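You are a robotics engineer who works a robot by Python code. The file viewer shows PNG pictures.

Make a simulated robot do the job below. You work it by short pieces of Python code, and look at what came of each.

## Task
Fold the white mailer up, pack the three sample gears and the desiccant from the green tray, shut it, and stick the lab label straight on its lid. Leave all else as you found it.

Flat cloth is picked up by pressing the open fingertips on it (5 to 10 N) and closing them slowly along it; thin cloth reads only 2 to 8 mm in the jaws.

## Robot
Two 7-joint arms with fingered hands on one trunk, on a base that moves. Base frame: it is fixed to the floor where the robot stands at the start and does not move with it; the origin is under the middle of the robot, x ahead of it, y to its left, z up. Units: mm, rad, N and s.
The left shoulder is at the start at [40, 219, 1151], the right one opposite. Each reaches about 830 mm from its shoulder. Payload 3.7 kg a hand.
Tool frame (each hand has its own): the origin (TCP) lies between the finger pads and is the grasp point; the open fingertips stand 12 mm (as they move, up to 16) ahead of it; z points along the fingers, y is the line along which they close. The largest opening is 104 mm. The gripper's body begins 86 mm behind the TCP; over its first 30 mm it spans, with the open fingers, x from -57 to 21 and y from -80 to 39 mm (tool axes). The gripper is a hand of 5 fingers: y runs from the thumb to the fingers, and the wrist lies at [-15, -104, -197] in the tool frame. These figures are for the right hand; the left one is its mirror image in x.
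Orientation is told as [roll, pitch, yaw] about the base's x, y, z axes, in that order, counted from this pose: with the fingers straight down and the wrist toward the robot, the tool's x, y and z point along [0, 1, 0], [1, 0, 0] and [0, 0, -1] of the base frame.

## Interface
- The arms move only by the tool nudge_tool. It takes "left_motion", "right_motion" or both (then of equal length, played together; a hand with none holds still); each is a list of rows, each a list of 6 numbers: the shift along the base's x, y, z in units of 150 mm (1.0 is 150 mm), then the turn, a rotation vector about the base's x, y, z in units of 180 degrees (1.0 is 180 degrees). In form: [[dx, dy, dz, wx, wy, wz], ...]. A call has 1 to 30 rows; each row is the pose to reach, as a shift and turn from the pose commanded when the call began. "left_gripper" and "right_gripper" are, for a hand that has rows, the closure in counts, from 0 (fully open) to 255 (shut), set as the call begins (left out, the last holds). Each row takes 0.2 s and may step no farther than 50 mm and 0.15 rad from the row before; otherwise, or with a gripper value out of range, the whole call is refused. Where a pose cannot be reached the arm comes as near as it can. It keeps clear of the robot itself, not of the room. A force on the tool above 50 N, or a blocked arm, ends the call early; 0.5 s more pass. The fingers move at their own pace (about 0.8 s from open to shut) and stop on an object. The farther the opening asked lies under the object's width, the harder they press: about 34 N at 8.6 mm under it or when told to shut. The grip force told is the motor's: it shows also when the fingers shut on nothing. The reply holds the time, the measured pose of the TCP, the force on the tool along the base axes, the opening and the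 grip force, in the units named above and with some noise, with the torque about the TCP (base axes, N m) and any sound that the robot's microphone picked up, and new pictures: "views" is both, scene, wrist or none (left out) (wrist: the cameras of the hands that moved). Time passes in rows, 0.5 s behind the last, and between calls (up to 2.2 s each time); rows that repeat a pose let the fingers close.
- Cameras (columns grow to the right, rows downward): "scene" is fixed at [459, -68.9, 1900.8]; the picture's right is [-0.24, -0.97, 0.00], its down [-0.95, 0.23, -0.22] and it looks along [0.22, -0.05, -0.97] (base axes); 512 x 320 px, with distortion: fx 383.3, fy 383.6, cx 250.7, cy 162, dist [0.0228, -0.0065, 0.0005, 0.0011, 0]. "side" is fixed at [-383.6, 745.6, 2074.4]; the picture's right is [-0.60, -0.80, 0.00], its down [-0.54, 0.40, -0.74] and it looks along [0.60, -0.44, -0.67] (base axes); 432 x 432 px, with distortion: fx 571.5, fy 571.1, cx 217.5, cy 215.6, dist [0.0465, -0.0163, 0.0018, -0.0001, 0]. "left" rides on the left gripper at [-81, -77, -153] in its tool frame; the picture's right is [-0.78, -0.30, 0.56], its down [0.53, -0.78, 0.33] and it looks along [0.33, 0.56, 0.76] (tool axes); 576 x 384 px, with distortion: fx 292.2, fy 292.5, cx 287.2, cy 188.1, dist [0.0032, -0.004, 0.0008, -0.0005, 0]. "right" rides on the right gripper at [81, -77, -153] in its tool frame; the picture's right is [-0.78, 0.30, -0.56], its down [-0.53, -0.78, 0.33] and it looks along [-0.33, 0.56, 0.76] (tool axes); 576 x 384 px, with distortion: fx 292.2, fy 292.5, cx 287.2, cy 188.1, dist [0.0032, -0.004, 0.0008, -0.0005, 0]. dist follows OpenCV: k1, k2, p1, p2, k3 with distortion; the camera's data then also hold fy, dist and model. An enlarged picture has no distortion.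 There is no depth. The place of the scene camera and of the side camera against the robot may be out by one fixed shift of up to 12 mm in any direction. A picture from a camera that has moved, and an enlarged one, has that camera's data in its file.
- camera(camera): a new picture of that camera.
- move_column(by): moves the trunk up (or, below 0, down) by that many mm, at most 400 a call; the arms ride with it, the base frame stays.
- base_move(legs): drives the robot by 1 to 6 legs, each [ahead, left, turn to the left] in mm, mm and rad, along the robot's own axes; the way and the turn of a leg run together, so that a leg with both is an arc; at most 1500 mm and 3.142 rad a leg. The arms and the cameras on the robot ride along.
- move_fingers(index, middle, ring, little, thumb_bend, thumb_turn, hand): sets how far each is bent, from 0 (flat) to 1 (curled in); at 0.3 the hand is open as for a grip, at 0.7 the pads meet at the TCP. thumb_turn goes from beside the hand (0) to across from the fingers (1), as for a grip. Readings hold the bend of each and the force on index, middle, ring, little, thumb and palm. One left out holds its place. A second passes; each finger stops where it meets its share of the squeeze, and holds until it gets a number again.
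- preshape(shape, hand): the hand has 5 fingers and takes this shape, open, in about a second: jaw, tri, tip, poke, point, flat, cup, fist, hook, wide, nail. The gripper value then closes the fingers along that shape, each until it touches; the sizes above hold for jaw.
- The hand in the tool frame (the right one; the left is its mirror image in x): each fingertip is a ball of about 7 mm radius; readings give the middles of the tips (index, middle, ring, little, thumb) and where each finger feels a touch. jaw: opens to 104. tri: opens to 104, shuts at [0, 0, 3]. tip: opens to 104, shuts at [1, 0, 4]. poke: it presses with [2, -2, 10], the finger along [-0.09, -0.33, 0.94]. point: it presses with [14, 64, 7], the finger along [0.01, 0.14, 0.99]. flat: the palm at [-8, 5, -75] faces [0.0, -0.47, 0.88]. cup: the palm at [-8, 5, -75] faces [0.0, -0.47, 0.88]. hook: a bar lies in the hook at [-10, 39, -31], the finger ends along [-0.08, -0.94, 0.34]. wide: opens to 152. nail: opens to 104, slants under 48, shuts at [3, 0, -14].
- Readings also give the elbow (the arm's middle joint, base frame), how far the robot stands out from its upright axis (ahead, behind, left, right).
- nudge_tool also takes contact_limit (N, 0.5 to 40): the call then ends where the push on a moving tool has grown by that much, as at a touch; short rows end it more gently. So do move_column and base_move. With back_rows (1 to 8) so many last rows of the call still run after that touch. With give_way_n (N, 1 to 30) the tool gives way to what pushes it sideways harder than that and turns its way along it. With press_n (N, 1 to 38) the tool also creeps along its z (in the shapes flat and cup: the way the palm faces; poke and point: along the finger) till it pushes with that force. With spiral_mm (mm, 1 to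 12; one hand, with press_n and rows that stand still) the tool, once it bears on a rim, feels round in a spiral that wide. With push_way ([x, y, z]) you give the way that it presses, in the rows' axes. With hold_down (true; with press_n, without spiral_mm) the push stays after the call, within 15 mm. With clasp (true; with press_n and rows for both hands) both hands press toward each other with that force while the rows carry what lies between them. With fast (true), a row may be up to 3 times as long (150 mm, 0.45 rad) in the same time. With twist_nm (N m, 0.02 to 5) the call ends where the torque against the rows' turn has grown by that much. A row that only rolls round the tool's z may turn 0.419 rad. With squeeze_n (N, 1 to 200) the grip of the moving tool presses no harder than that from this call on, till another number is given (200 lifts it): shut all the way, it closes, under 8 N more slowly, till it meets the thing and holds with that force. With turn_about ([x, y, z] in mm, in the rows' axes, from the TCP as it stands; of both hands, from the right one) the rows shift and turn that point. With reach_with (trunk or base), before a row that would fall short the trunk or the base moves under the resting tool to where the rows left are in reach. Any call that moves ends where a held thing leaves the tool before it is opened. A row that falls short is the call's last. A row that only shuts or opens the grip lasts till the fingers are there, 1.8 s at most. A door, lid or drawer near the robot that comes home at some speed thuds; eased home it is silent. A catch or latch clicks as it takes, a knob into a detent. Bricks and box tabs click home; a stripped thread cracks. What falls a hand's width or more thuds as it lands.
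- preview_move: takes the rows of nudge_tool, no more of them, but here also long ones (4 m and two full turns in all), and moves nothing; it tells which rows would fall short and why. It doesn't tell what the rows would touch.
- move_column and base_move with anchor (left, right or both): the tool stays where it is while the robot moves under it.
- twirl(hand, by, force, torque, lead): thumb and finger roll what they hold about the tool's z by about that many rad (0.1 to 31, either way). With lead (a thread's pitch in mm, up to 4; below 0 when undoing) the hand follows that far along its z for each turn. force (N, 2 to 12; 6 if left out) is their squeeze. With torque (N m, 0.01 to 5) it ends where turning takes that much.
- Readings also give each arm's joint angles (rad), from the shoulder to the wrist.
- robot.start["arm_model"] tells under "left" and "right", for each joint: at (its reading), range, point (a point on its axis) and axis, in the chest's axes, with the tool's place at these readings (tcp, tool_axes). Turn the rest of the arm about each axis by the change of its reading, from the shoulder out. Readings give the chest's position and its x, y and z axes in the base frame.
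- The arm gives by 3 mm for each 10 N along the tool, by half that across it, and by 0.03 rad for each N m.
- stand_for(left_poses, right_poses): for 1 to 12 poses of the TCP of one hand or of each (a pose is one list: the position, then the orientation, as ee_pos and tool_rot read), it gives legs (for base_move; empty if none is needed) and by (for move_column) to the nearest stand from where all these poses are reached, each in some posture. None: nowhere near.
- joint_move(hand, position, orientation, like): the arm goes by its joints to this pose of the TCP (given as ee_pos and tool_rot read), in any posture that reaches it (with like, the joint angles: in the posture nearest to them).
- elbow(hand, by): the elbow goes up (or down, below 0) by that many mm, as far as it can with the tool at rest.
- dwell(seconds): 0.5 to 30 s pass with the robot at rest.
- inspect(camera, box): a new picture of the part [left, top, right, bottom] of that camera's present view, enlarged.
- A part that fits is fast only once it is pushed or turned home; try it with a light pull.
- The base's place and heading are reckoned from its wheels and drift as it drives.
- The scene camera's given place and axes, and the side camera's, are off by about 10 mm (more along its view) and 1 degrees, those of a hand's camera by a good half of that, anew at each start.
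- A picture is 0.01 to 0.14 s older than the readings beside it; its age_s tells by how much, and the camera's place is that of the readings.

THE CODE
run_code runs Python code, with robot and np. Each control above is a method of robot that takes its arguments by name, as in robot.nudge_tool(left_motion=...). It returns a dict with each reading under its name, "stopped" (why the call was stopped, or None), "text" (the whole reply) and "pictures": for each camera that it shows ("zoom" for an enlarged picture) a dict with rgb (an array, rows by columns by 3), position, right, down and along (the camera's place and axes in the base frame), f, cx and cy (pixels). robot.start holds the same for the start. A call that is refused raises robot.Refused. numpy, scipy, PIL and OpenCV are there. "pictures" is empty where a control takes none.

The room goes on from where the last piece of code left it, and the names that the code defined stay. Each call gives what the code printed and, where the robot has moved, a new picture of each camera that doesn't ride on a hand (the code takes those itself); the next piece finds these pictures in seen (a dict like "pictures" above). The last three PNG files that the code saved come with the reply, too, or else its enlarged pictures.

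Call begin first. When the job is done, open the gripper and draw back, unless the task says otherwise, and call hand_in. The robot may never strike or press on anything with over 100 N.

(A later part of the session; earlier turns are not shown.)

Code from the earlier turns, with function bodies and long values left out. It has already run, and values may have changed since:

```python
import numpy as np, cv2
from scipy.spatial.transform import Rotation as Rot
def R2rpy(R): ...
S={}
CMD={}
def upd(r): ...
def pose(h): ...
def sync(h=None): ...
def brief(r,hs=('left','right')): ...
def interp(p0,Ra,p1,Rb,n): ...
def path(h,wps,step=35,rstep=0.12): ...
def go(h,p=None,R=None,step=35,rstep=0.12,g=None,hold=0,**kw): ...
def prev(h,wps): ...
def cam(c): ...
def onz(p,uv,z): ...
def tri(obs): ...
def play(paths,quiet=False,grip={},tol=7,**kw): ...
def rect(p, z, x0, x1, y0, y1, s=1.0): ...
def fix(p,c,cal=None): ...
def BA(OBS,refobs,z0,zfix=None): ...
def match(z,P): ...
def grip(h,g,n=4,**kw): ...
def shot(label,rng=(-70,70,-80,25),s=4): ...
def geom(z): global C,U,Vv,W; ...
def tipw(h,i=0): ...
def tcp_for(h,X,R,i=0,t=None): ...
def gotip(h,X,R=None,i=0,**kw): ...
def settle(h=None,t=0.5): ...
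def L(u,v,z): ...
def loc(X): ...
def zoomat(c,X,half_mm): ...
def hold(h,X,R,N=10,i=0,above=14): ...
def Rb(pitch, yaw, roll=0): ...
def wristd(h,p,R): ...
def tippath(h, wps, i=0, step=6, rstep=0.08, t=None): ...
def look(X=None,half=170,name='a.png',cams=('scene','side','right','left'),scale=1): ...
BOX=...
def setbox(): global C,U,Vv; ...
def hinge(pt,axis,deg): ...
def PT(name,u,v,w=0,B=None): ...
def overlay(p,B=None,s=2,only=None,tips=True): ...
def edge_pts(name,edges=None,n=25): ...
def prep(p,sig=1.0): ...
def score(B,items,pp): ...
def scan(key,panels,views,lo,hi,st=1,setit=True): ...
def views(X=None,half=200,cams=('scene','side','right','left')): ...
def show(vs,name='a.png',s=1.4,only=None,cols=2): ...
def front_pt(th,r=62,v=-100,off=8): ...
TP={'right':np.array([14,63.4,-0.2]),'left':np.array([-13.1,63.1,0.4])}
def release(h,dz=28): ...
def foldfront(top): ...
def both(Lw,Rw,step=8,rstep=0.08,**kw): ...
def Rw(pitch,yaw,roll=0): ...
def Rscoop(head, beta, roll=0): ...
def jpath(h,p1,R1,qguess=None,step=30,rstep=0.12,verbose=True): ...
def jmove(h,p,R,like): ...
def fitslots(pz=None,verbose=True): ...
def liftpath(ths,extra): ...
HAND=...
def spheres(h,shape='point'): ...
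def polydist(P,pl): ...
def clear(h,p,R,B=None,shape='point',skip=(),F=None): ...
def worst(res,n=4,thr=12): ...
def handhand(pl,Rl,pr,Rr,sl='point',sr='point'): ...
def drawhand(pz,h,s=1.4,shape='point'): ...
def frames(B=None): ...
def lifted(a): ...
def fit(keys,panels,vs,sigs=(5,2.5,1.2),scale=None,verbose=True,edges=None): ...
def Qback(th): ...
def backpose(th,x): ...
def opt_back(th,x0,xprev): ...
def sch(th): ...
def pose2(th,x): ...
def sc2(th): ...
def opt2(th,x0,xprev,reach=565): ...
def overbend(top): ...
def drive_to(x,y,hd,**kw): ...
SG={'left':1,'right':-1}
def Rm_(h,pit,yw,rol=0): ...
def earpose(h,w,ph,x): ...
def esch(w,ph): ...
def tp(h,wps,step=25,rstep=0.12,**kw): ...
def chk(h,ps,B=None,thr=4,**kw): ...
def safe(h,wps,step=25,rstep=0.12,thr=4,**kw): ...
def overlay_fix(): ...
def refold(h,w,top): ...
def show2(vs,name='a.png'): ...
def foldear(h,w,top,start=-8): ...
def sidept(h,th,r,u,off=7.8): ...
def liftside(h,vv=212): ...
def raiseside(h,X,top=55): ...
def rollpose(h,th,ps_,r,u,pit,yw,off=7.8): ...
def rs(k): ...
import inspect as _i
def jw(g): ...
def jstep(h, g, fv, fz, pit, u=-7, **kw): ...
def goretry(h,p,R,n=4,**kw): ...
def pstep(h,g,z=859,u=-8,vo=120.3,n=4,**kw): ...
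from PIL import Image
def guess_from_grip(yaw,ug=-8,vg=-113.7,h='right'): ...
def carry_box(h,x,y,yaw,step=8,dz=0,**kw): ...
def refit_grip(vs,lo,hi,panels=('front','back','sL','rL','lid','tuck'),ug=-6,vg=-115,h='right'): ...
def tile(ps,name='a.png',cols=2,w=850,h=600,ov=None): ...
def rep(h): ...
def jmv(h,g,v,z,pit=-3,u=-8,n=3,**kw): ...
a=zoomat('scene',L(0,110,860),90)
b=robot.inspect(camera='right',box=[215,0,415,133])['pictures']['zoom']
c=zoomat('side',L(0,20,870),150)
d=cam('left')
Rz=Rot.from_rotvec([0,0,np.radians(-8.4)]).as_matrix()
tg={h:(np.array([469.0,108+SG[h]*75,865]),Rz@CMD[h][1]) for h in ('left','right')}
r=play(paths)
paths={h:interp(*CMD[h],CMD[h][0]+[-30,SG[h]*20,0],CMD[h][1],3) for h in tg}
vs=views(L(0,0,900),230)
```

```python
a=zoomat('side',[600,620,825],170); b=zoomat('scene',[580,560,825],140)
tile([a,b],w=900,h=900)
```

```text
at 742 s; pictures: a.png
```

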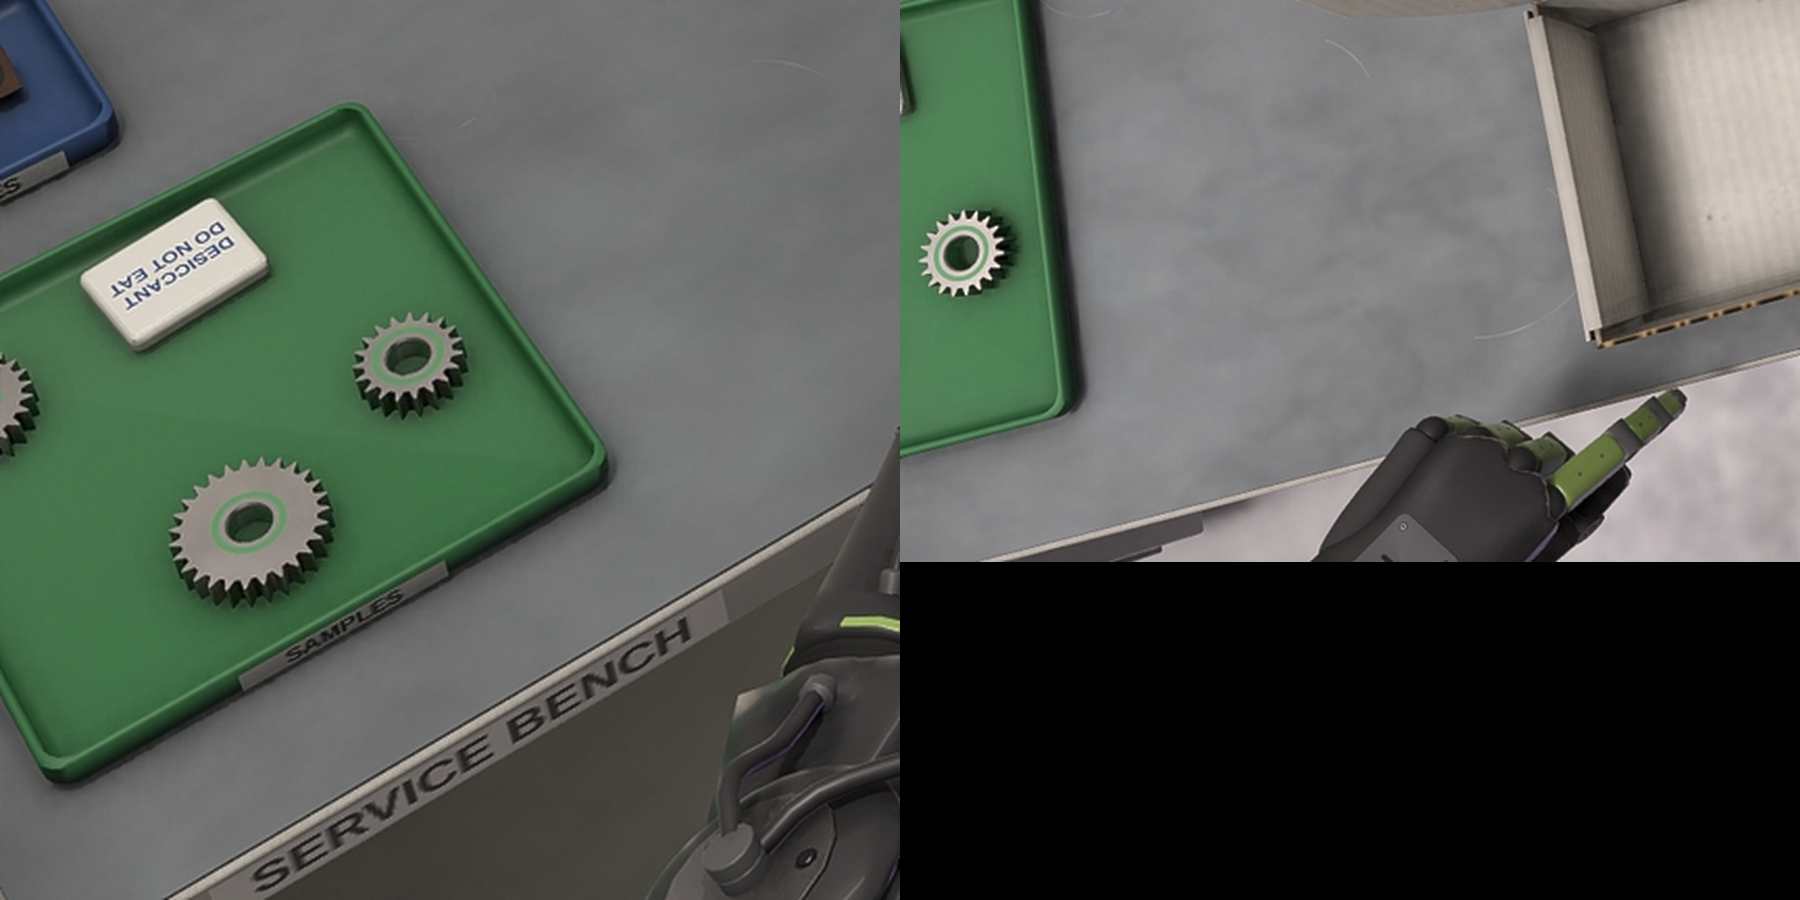

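```python
print([onz(a,np.array([[u*432/900,v*432/900]]),836).round(1) for u,v in [(407,357),(249,522),(175,268),(-25,395)]])
both_p={'left':path('left',[(np.array([430,330,990.]),Rw(0,-55))]),'right':path('right',[(np.array([400,-190,1000.]),Rw(0,55))])}
for h in both_p: print(h,[round(wristd(h,*x)) for x in both_p[h]]); play({h:both_p[h]},quiet=True)
r=upd(robot.preshape(shape='jaw',hand='left'))
drive_to(70,290,0)
sync('left'); sync('right'); print(pose('left')[0],pose('right')[0])
```

```text
[array([[586.3, 540.7, 836. ]]), array([[552.1, 618.7, 836. ]]), array([[678.2, 595.3, 836. ]]), array([[665.9, 679.3, 836. ]])]
left [300, 300, 303, 310, 321]
right [229, 220, 216, 218, 225, 237]
t=743.7 stopped=None
 right p=[410.9, -65.9, 873.0] rpy=[0.002, -0.154, 0.917] F=[0.1, 0.2, -0.5] w=96.1 g=0.0 ff=[0.0, 0.0, 0.1, 0.0, 0.1, 0.0]
  | right hand out of reach, approached as far as the arm can: row 1 (row 1: joint 4 at its end (1 is at the shoulder); short by 6.0 mm and 0.0 rad)
  | right joints allow a turn about the tool's z of: [0.0, -4.538]
Traceback (most recent call last):
  File "code137", line 3, in <module>
    for h in both_p: print(h,[round(wristd(h,*x)) for x in both_p[h]]); play({h:both_p[h]},quiet=True)
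                                                                        ~~~~^^^^^^^^^^^^^^^^^^^^^^^^^^
  File "code10", line 21, in play
    brief(r,tuple(paths)); raise Short(r['stopped'])
                           ^^^^^^^^^^^^^^^^^^^^^^^^^
Short: None
at 744 s; pictures: scene, side
```

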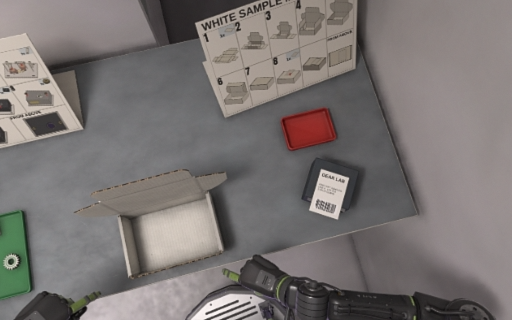

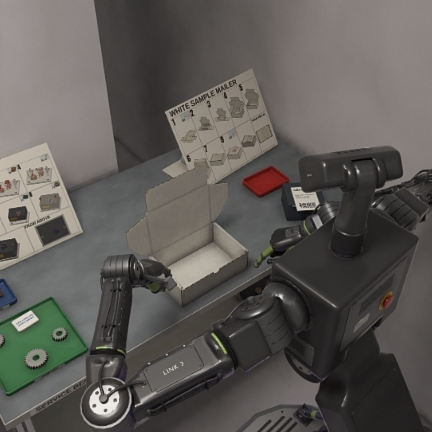

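```python
ps=path('right',[(np.array([440,-75,900.]),Rw(0,68)),(np.array([460,-170,1000.]),Rw(10,70))]); print([round(wristd('right',*x)) for x in ps]); play({'right':ps},quiet=True)
r=upd(robot.preshape(shape='jaw',hand='left'))
drive_to(70,290,0,anchor='right')
sync('left'); sync('right'); print(pose('left')[0],pose('right')[0], R2rpy(pose('left')[1]))
```

```text
[246, 261, 278, 280, 286, 297, 310]
None [64.5, 293.5, 0.014] [66.8, 291.6, 1184.3]
[440.  528.1 990.7] [ 461.3 -168.4  999.8] [-0.    0.   -1.07]
at 754 s; pictures: scene, side
```

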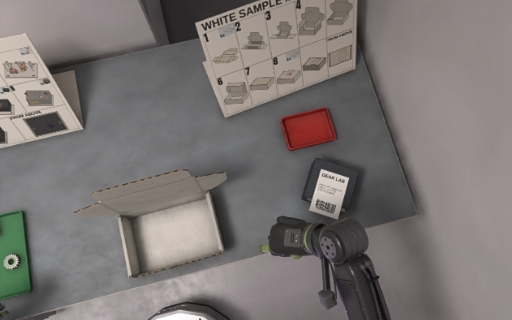

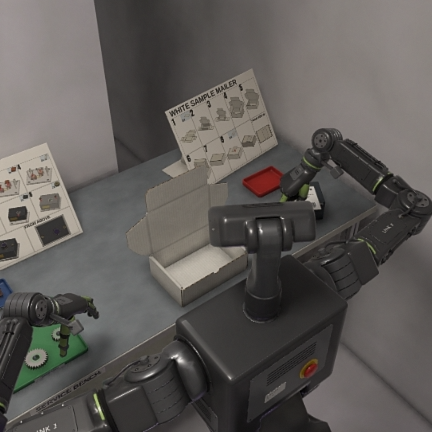

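```python
looks=[]
for p,R in [([600,700,960],Rw(25,0,0)),([560,640,930],Rw(10,-10,0))]:
    ps=path('left',[(np.array(p,float),R)]); print([round(wristd('left',*x)) for x in ps])
    play({'left':ps},quiet=True); settle('left'); looks.append(fix(cam('left'),'left'))
from PIL import ImageDraw
def rectgrid(p,z,x0,x1,y0,y1,s=2.5,step=20):
    im=Image.fromarray(rect(p,z,x0,x1,y0,y1,s)); d=ImageDraw.Draw(im)
    for x in range(int(np.ceil(x0/step))*step,int(x1)+1,step):
        d.line([(0,(x1-x)*s),(12,(x1-x)*s)],fill='yellow'); d.text((14,(x1-x)*s-5),str(x),fill='yellow')
    for y in range(int(np.ceil(y0/step))*step,int(y1)+1,step):
        d.line([((y1-y)*s,0),((y1-y)*s,12)],fill='yellow'); d.text(((y1-y)*s-8,14),str(y),fill='yellow')
    return {'rgb':np.array(im)}
tile([looks[0],looks[1],rectgrid(looks[0],836,480,740,470,760),rectgrid(looks[1],836,480,740,470,760)],w=760,h=650)
```

```text
[339, 356, 374, 393, 413, 434, 456, 479, 503, 528]
[490, 457, 425]
at 761 s; pictures: scene, side, a.png
```

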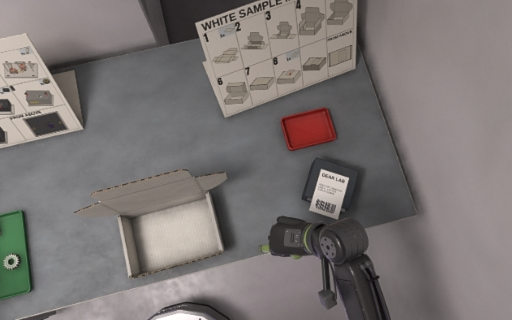

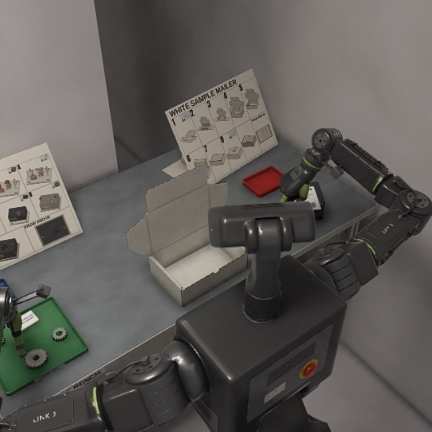

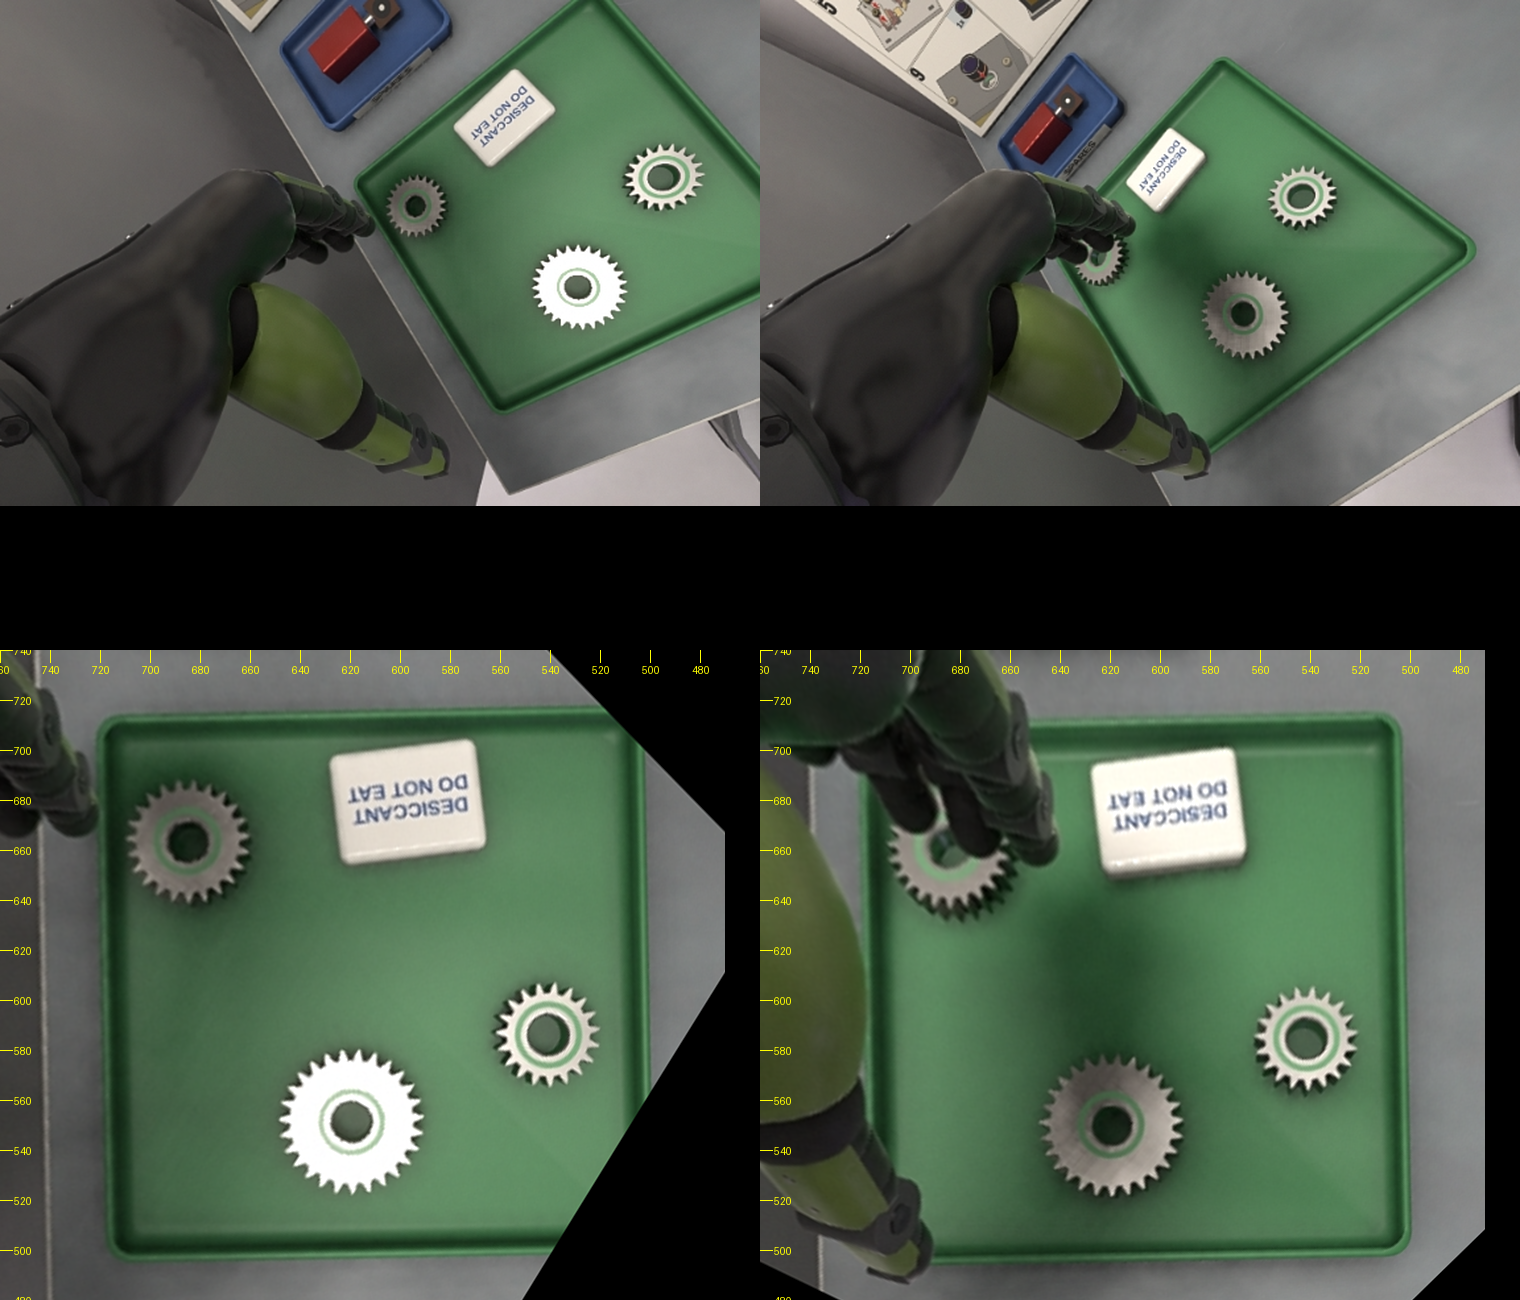

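```python
k=576/760
for nm,u1,u2 in [('L',(577.7,287),(1243.5-760,314)),('S',(664,177),(1302-760,196)),('Dc1',(517,69),(1172-760,128)),('Dc2',(454,125),(1126-760,178))]:
    X,e=tri([(looks[0],np.array([u1])*k),(looks[1],np.array([u2])*k)]); print(nm,X.round(1),np.round(e,1))
X,e=tri([(looks[0],np.array([(664,177)])*k),(a,np.array([(407,357)])*432/900)]); print('S side',X.round(1),e)
X,e=tri([(looks[0],np.array([(577.7,287)])*k),(a,np.array([(249,522)])*432/900)]); print('L side',X.round(1),e)
r=upd(robot.preshape(shape='tri',hand='left')); settle('left')
for g in (0,80,100,120,140):
    grip('left',g,n=5); print(g,S['left_width'],S['left_fingertips'])
grip('left',85,n=4)
tile([zoomat('side',pose('left')[0]+[0,0,40],110),cam('left')],w=760,h=650)
```

```text
L [550.5 619.5 831.1] [0.4 0.4]
S [585.5 539.9 832.1] [0.6 0.6]
Dc1 [704.9 569.2 827.5] [0.6 0.6]
Dc2 [698.9 625.9 832.1] [0.6 0.6]
S side [585.8 540.7 836.7] [0.06073655243656624, 0.060736552436755686]
L side [551.4 619.  837. ] [0.19256923636052478, 0.19256923636040232]
0 95.3 [[-7.7, 57.1, 3.3], [9.0, 59.0, 3.9], [25.1, -6.8, -55.9], [36.2, -9.4, -60.6], [-0.4, -59.6, 0.2]]
80 73.4 [[-9.1, 42.9, 5.5], [8.7, 41.3, 4.1], [25.1, -6.8, -55.9], [36.3, -8.1, -61.7], [0.3, -43.5, 2.9]]
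100 65.8 [[-9.4, 39.1, 5.5], [8.6, 39.2, 3.9], [25.5, -6.9, -55.1], [36.3, -8.1, -61.7], [0.2, -39.2, 2.9]]
120 54.9 [[-8.7, 34.1, 4.8], [9.3, 34.2, 3.8], [24.8, -7.3, -55.3], [36.3, -8.1, -61.7], [-0.3, -36.5, 3.0]]
140 46.9 [[-8.1, 31.0, 4.2], [9.3, 31.9, 4.3], [25.1, -6.4, -55.0], [35.9, -8.0, -60.9], [1.5, -32.2, 3.3]]
at 774 s; pictures: scene, side, a.png
```

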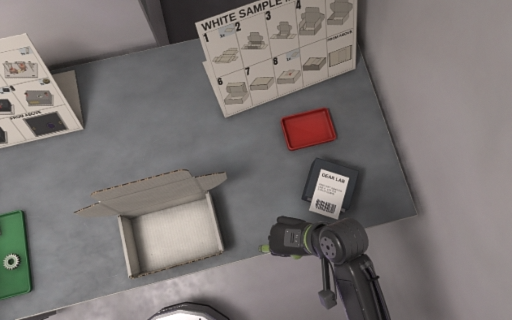

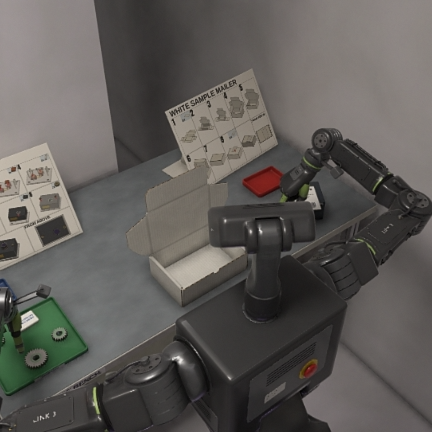

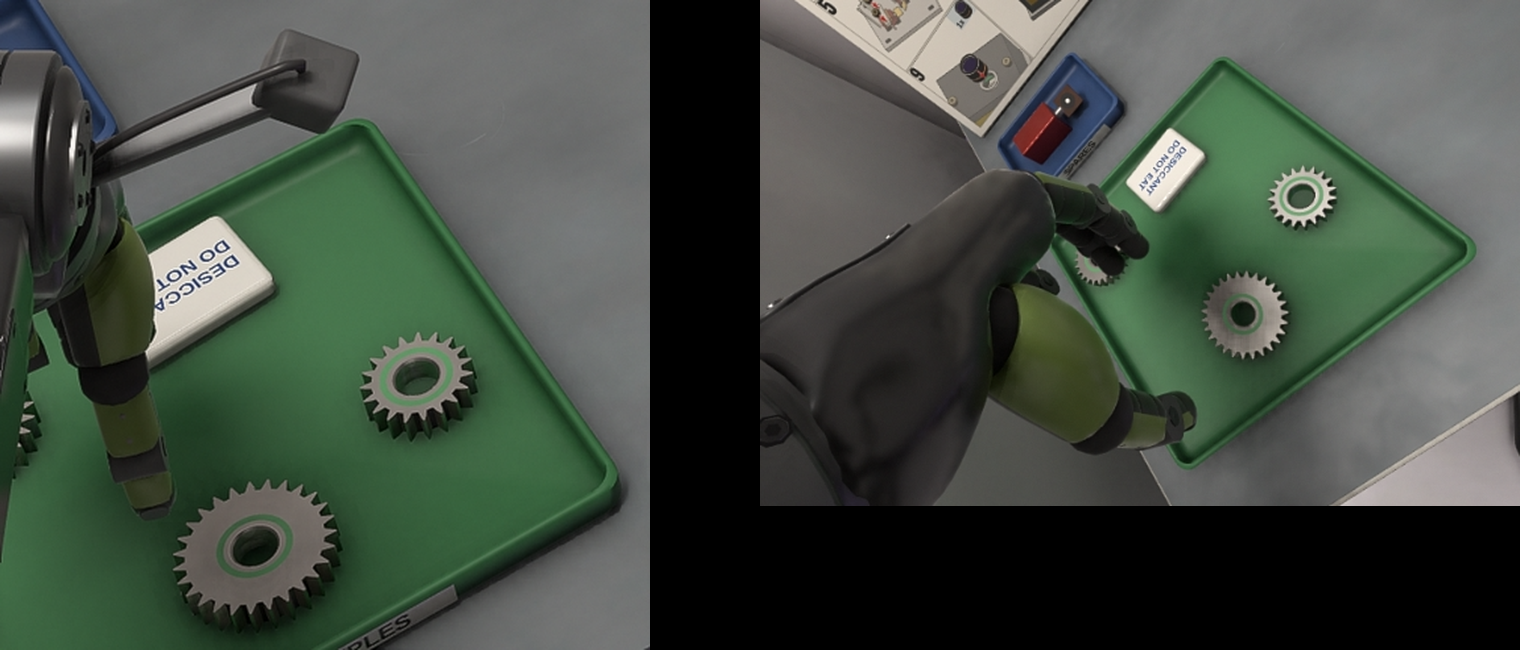

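```python
def mkhand(w,shape='tri'):
    y=w/2+7; H={}
    for n,x0,x1 in (('idx',12,9),('mid',-8,-9)):
        pip=((x0+x1)/2,34+0.34*y,-36); dip=(x1,10+0.88*y,-11)
        H[n+'1']=((x0,28,-83),pip,9); H[n+'2']=(pip,dip,8.5); H[n+'3']=(dip,(x1,y,4),7)
    for k in ('rng1','rng2','lit1','lit2'): H[k]=HAND['point'][k]
    a=(1,-26-0.4*y,-55); b=(0,-12-0.82*y,-20)
    H['th1']=((2,-30,-95),a,16); H['th2']=(a,b,9.5); H['th3']=(b,(0,-y,3),7.5)
    HAND['tmp']=H; return 'tmp'
PLACE={'L':(5,-58,0,58),'M':(13,0,0,50),'S':(15,47,0,42),'D':(-36,25,-90,58)}
for n,(u,v,yw,w) in PLACE.items():
  for dy in (0,-10,-20) if n!='D' else (0,10):
    R=Rb(0,yw+dy); p=L(u,v,834.5); c=clear('left',p,R,shape=mkhand(w+8))
    print(n,yw+dy,round(wristd('left',p,R)),[(round(float(x),1),str(k[0]),str(k[1])) for x,k in sorted([(v_,k) for k,v_ in c.items() if k[1] not in('base','table')])[:4]])
poses=[list(L(u,v,z))+list(R2rpy(Rb(0,yw))) for n,(u,v,yw,w) in PLACE.items() for z in (835,940)]+[[663,685,835]+list(R2rpy(Rw(0,-25))),[679,597,835]+list(R2rpy(Rw(0,-84)))]
print(robot.stand_for(left_poses=[[float(x) for x in p] for p in poses])['text'])
```

```text
L 0 594 [(15.4, 'mid1', 'back'), (15.4, 'idx1', 'back'), (15.9, 'mid2', 'back'), (15.9, 'idx2', 'back')]
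L -10 583 [(14.7, 'mid1', 'back'), (15.2, 'mid2', 'back'), (18.0, 'idx1', 'back'), (18.5, 'idx2', 'back')]
L -20 574 [(15.4, 'mid1', 'back'), (15.9, 'mid2', 'back'), (16.6, 'idx1', 'rR'), (17.1, 'idx2', 'rR')]
M 0 555 [(8.8, 'mid1', 'back'), (8.8, 'idx1', 'back'), (9.3, 'mid2', 'back'), (9.3, 'idx2', 'back')]
M -10 545 [(8.0, 'mid1', 'back'), (8.5, 'mid2', 'back'), (11.3, 'idx1', 'back'), (11.8, 'idx2', 'back')]
M -20 538 [(8.7, 'mid1', 'back'), (9.2, 'mid2', 'back'), (14.8, 'mid3', 'back'), (15.2, 'idx1', 'back')]
S 0 523 [(8.1, 'idx1', 'back'), (8.1, 'mid1', 'back'), (8.6, 'idx2', 'back'), (8.6, 'mid2', 'back')]
S -10 514 [(7.4, 'mid1', 'back'), (7.9, 'mid2', 'back'), (10.7, 'idx1', 'back'), (11.2, 'idx2', 'back')]
S -20 508 [(7.9, 'mid1', 'back'), (8.4, 'mid2', 'back'), (14.4, 'idx1', 'back'), (14.8, 'lit2', 'rL')]
D -90 532 [(20.0, 'idx1', 'front'), (21.6, 'idx2', 'front'), (23.3, 'th1', 'front'), (24.8, 'idx3', 'front')]
D -80 517 [(16.2, 'th1', 'front'), (22.7, 'th2', 'front'), (25.5, 'th3', 'front'), (26.3, 'idx1', 'front')]
legs: [[225.0, -75.0, 0.0]]
by: 0.0
at 774 s; pictures: scene, side
```

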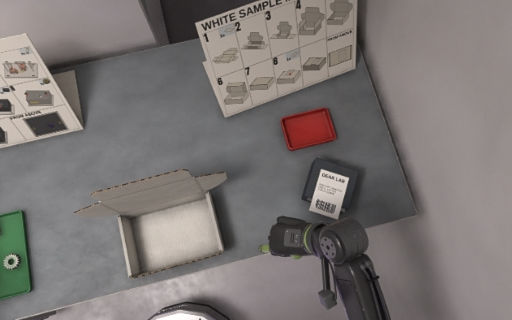

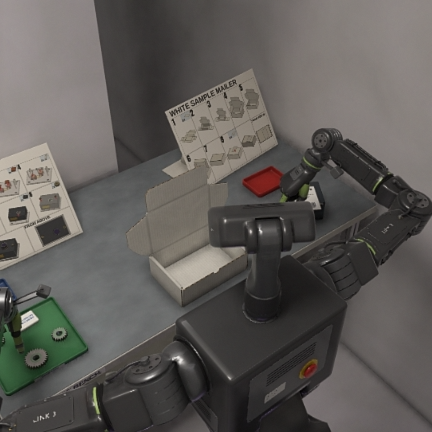

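```python
ITEM={'L':(551,619.3,58,-45),'S':(585.6,540.7,42,-20),'M':(663,684.7,50,-28)}
def gw(w): return int(round((104-w)/0.408))
def hover(n,z=875):
    x,y,w,yw=ITEM[n]; R=Rw(0,yw)
    ps=path('left',[(np.array([x,y,930.]),R),(np.array([x,y,z]),R)]); print([round(wristd('left',*q)) for q in ps])
    play({'left':ps},grip={'left':gw(w+12)},quiet=True); settle('left'); rep('left')
def peek(x,y,z=836,half=60):
    v=fix(cam('left'),'left'); g=rectgrid(v,z,x-half,x+half,y-half,y+half,s=5,step=10); im=Image.fromarray(g['rgb']); d=ImageDraw.Draw(im)
    c=half*5; d.line([(c-15,c),(c+15,c)],fill='red'); d.line([(c,c-15),(c,c+15)],fill='red')
    for i in (0,1,4):
        t=tipw('left',i); px,py=(y+half-t[1])*5,(x+half-t[0])*5; d.ellipse([px-35,py-35,px+35,py+35],outline='cyan')
    return v,{'rgb':np.array(im)}
hover('L'); v,g=peek(551,619.3); tile([v,g],w=760,h=650)
u,vv_,_,_=PLACE['L']
prev('left',[(np.array([551,619,960.]),Rw(0,-45)),(np.array([520,350,960.]),Rw(0,-40)),(L(-10,-30,950),Rb(0,-20)),(L(u,vv_,835),Rb(0,-20))]);
```

```text
[424, 424, 425, 427, 430, 434, 438, 445]
w 68.8 gf 0.0 F [0.2, 0.0, 0.2] ff [0.1, 0.0, 0.0, 0.1, 0.0, 0.0] idx [ 35.3 472.6 871. ] th [-16.2 541.1 872.2] tcp [ 13.5 509.  875.3]
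left hand would fall short: row 4 (row 4: the arm would meet the robot's body; short by 10.0 mm and 0.0 rad; the last pose is in reach with the trunk moved by -50.0 mm; with reach_with the robot looks for a place from which the rows are in reach)
left fingertips at the last pose, as now bent (base frame): [[598.0, 31.0, 831.0], [604.0, 48.0, 831.0], [562.0, 79.0, 889.0], [565.0, 90.0, 895.0], [519.0, 67.0, 831.0]]
at 778 s; pictures: scene, side, a.png
```

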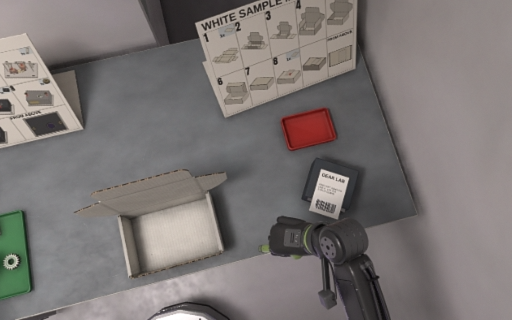

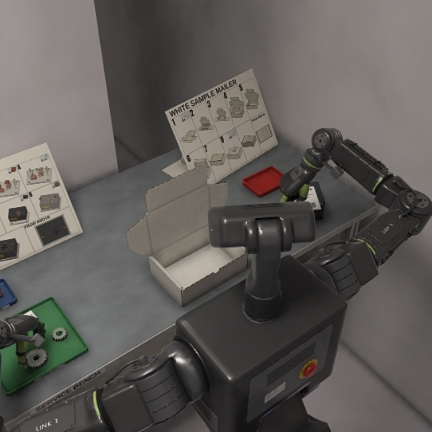

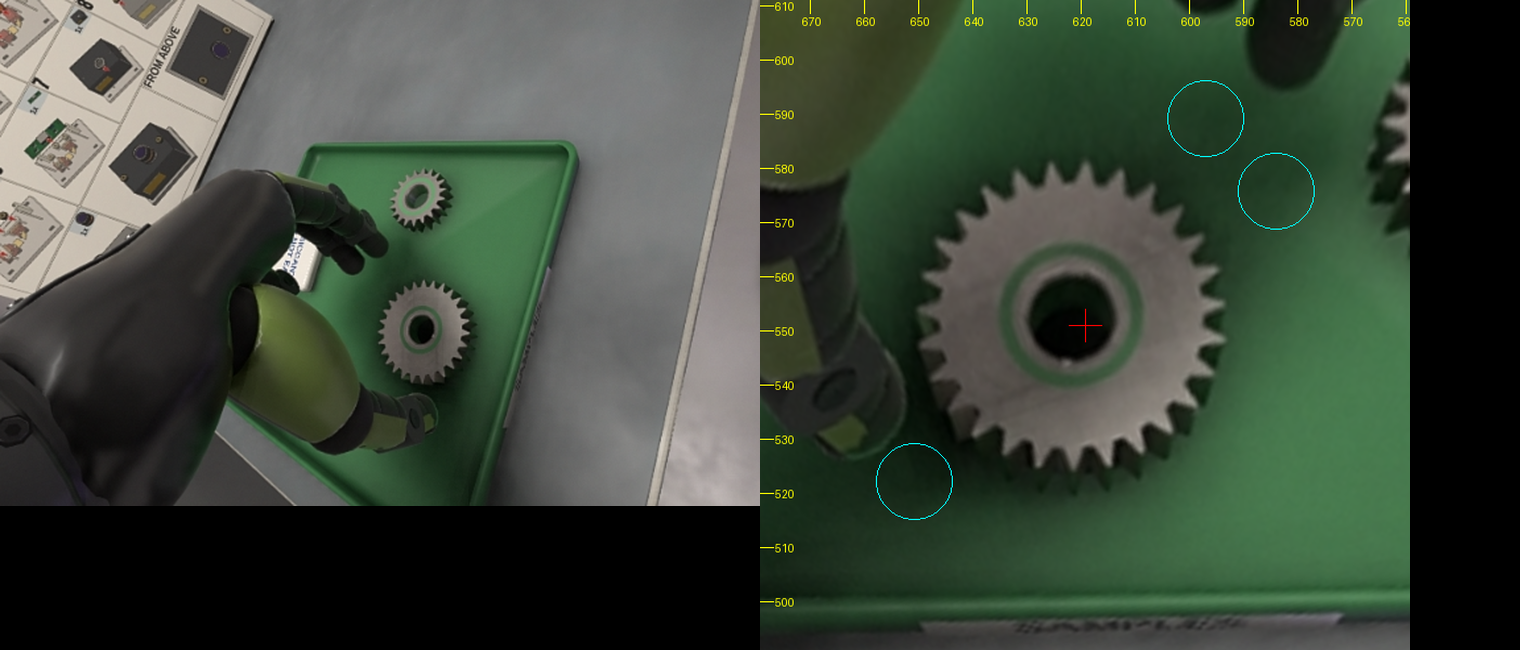

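```python
def pick(x,y,sq=16,zmin=829):
    R=CMD['left'][1]
    go('left',[x,y,856],R,step=10,quiet=True); settle('left')
    r=go('left',[x,y,zmin],R,step=2,contact_limit=2.5,quiet=True); z=pose('left')[0][2]; print('touch z',z,r['stopped'],S.get('left_touch'),S['left_ft_force'])
    return z
z=pick(552,620.3)
```

```text
touch z 836.7 stopped in row 13 (left hand): the force on the tool changed by as much as was asked; the commanded pose now lies on the row's line, as far along as the tool got [None, [13.4, 41.8, 12.0], None, None, None] [-0.1, 0.9, 0.4]
at 782 s; pictures: scene, side
```

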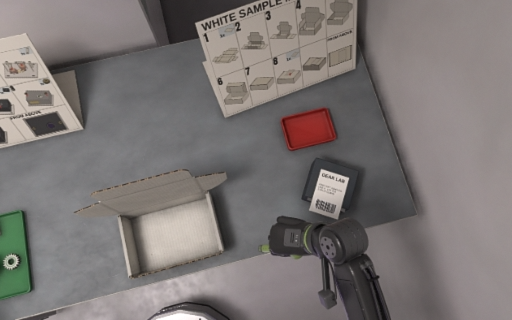

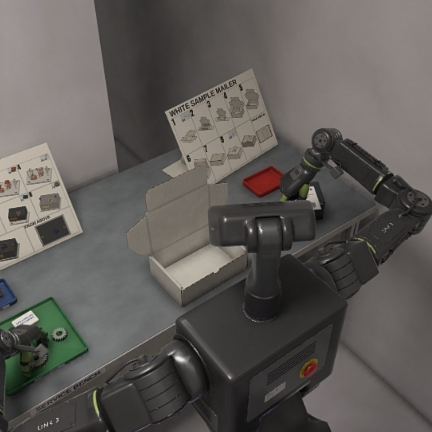

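```python
def closelift(z,sq=16,up=1.2):
    p,R=CMD['left']; go('left',[p[0],p[1],z+up],R,quiet=True)
    grip('left',255,n=6,squeeze_n=sq); rep('left'); print(S.get('left_touch'))
    go('left',[p[0],p[1],z+22],R,step=4,quiet=True); r=upd(robot.dwell(seconds=0.8)); rep('left'); print('mean',r.get('left_mean force'),S.get('left_touch'))
closelift(z)
tile([cam('left'),zoomat('side',pose('left')[0],70)],w=760,h=650)
```

```text
w 48.0 gf 15.3 F [0.2, -0.4, -0.5] ff [9.0, 8.2, 0.0, 0.0, 16.5, 0.1] idx [ 29.3 478.  833.8] th [ -8.6 532.7 834.8] tcp [ 13.  508.8 837.8]
[[-8.5, 28.4, 4.6], [6.7, 27.6, 4.4], None, None, [-1.5, -27.9, 3.7]]
w 47.6 gf 16.0 F [0.1, 1.1, -2.6] ff [8.7, 8.2, 0.0, 0.0, 16.1, 0.0] idx [ 29.  479.1 853.5] th [ -8.9 533.8 854.5] tcp [ 12.8 509.9 857.5]
mean [0.12, 0.19, -1.99] [[-8.3, 28.6, 5.0], [7.4, 28.4, 4.2], None, None, [-1.0, -27.8, 2.6]]
at 787 s; pictures: scene, side, a.png
```

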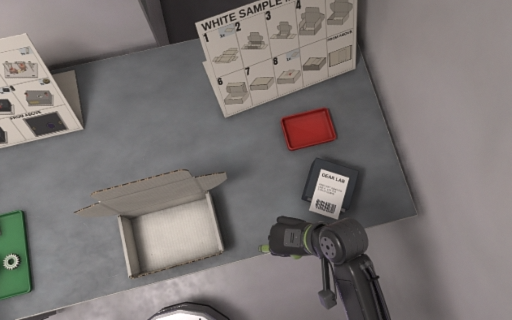

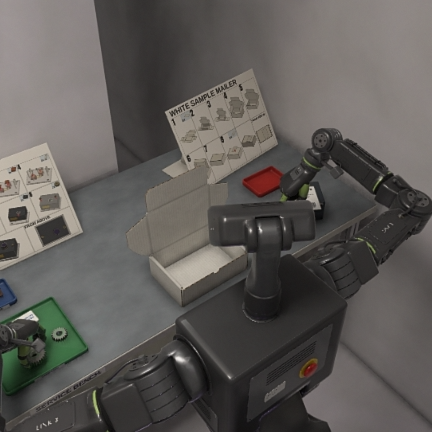

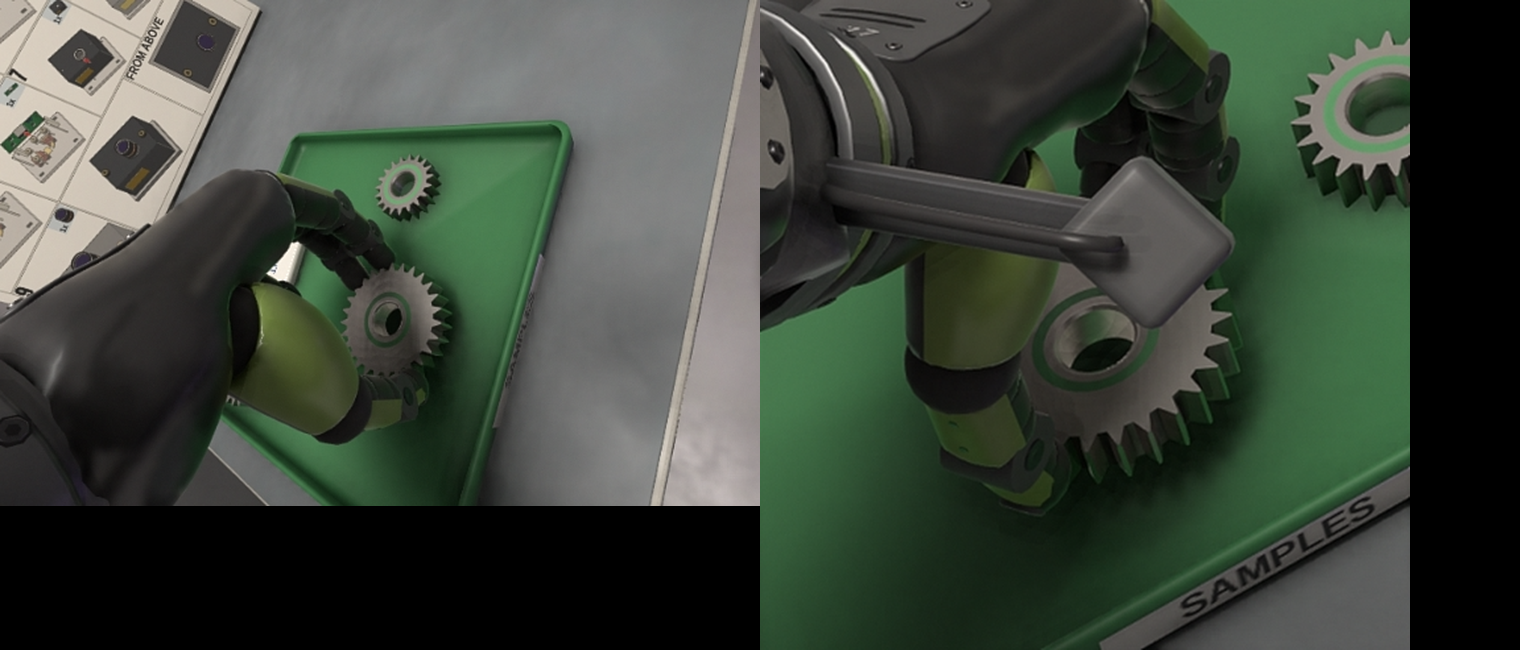

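```python
go('left',[552,620,945],step=20,quiet=True)
go('left',[540,420,950],Rw(0,-35),step=25,quiet=True); rep('left')
drive_to(105,245,0,anchor='both')
r=upd(robot.move_column(by=-60,anchor='both')); settle(); sync('left'); sync('right'); print(S['chest position'],S['left_elbow'],S['right_elbow']); rep('left')
u,vv_,_,_=PLACE['L']
prev('left',[(L(-10,130,950),Rb(0,-25)),(L(-10,-40,950),Rb(0,-15)),(L(u,vv_,880),Rb(0,-15)),(L(u,vv_,835),Rb(0,-15))]);
print(wristd('left',np.array([679,597,836.]),Rw(0,-84)))
```

```text
w 47.6 gf 15.9 F [0.4, 0.7, -1.8] ff [8.4, 7.1, 0.0, 0.0, 16.0, 0.1] idx [ 14.8 283.4 944.2] th [-31.8 329.9 945. ] tcp [ -6.4 310.  948.1]
None [106.5, 243.9, 0.005] [108.8, 243.5, 1186.1]
[109.4, 243.2, 1127.6] [305.9, 726.3, 1053.1] [177.8, -289.6, 1128.2]
w 47.4 gf 15.9 F [-0.2, -0.2, -2.3] ff [8.6, 7.6, 0.0, 0.0, 17.0, 0.0] idx [ 14.6 285.6 945.1] th [-33.4 330.5 946.4] tcp [ -7.1 311.6 949.1]
every row is in reach
left fingertips at the last pose, as now bent (base frame): [[593.0, 37.0, 830.0], [594.0, 53.0, 830.0], [564.0, 78.0, 900.0], [566.0, 89.0, 905.0], [531.0, 59.0, 831.0]]
593.863334682858
at 796 s; pictures: scene, side
```

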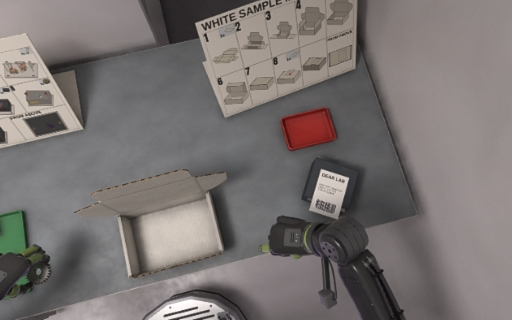

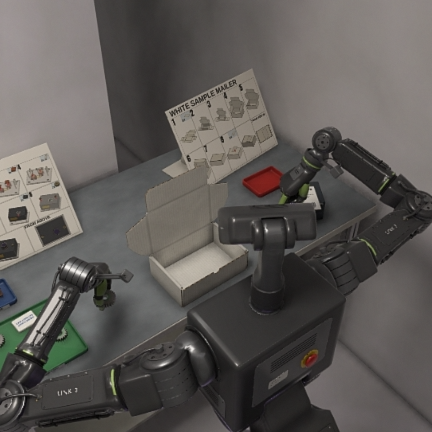

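```python
def over_box(u,v,yw,z=915):
    ps=path('left',[(L(-15,130,950),Rb(0,min(yw,-25))),(L(min(u,-8),v,950),Rb(0,yw)),(L(u,v,z),Rb(0,yw))],step=25)
    play({'left':ps},quiet=True); settle('left'); rep('left')
over_box(5,-58,-15)
vs=views(L(0,0,870),170); show2(vs)
```

```text
w 25.2 gf 0.1 F [0.0, -0.9, -0.3] ff [0.1, 0.0, 0.0, 0.0, 0.0, 0.1] idx [ 17.2 -70.2 912.6] th [ -3.3 -57.4 915.8] tcp [  4.7 -58.6 914.2]
at 802 s; pictures: scene, side, a.png
```

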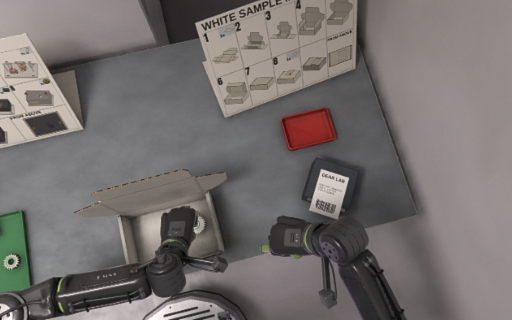

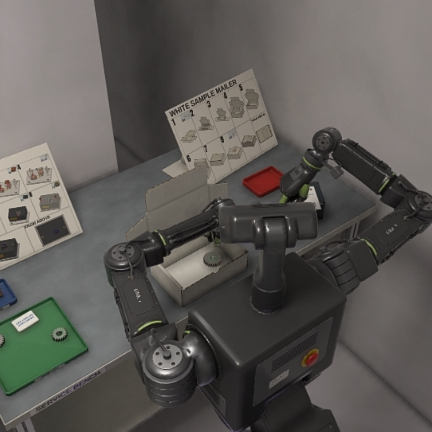

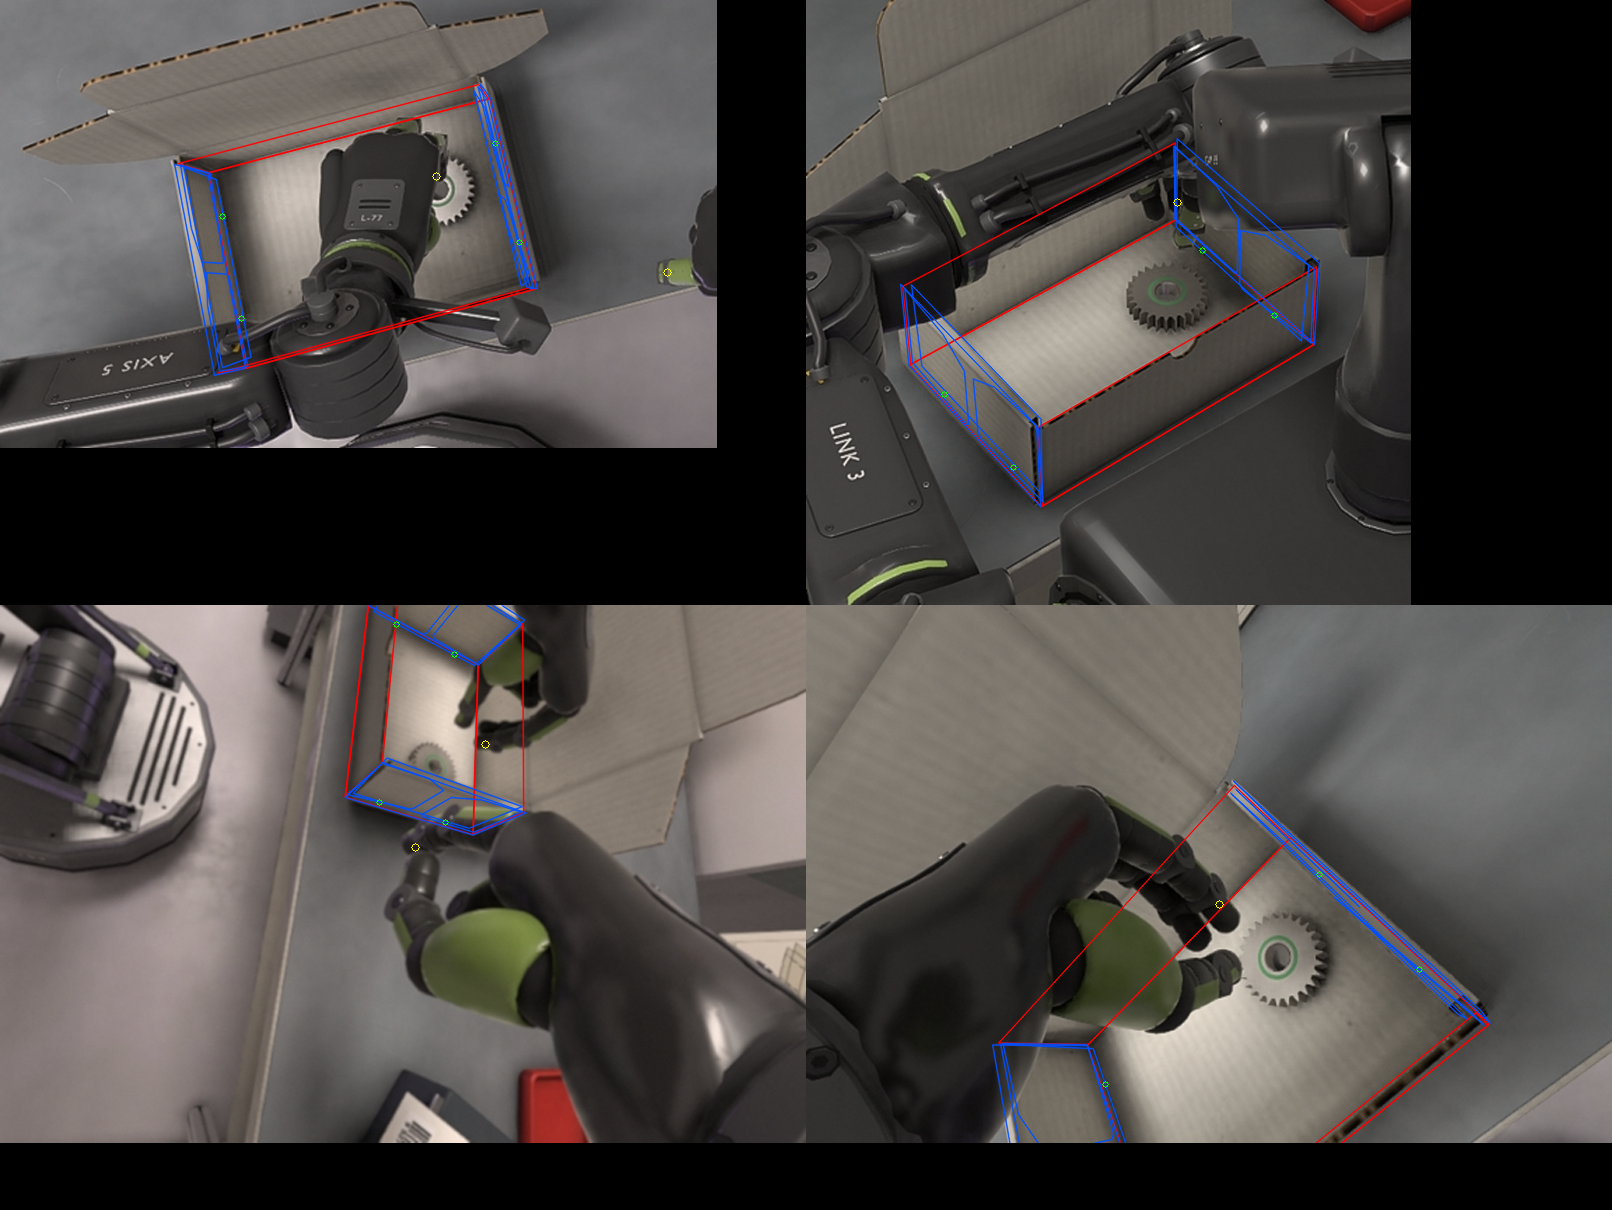

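```python
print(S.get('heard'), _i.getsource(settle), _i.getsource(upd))
v=vs[3]; g=rectgrid(v,836,500,620,0,120,s=5,step=10)
tile([g,zoomat('side',L(5,-50,830),70)],w=760,h=650)
fit(['x','y','yaw'],['front','back','lid','tuck','wL'],vs[:2],sigs=(2.5,1.2))
```

```text
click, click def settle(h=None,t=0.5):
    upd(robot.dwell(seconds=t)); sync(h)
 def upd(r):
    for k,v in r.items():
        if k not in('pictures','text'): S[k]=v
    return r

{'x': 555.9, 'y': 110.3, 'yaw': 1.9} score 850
at 802 s; pictures: a.png
```

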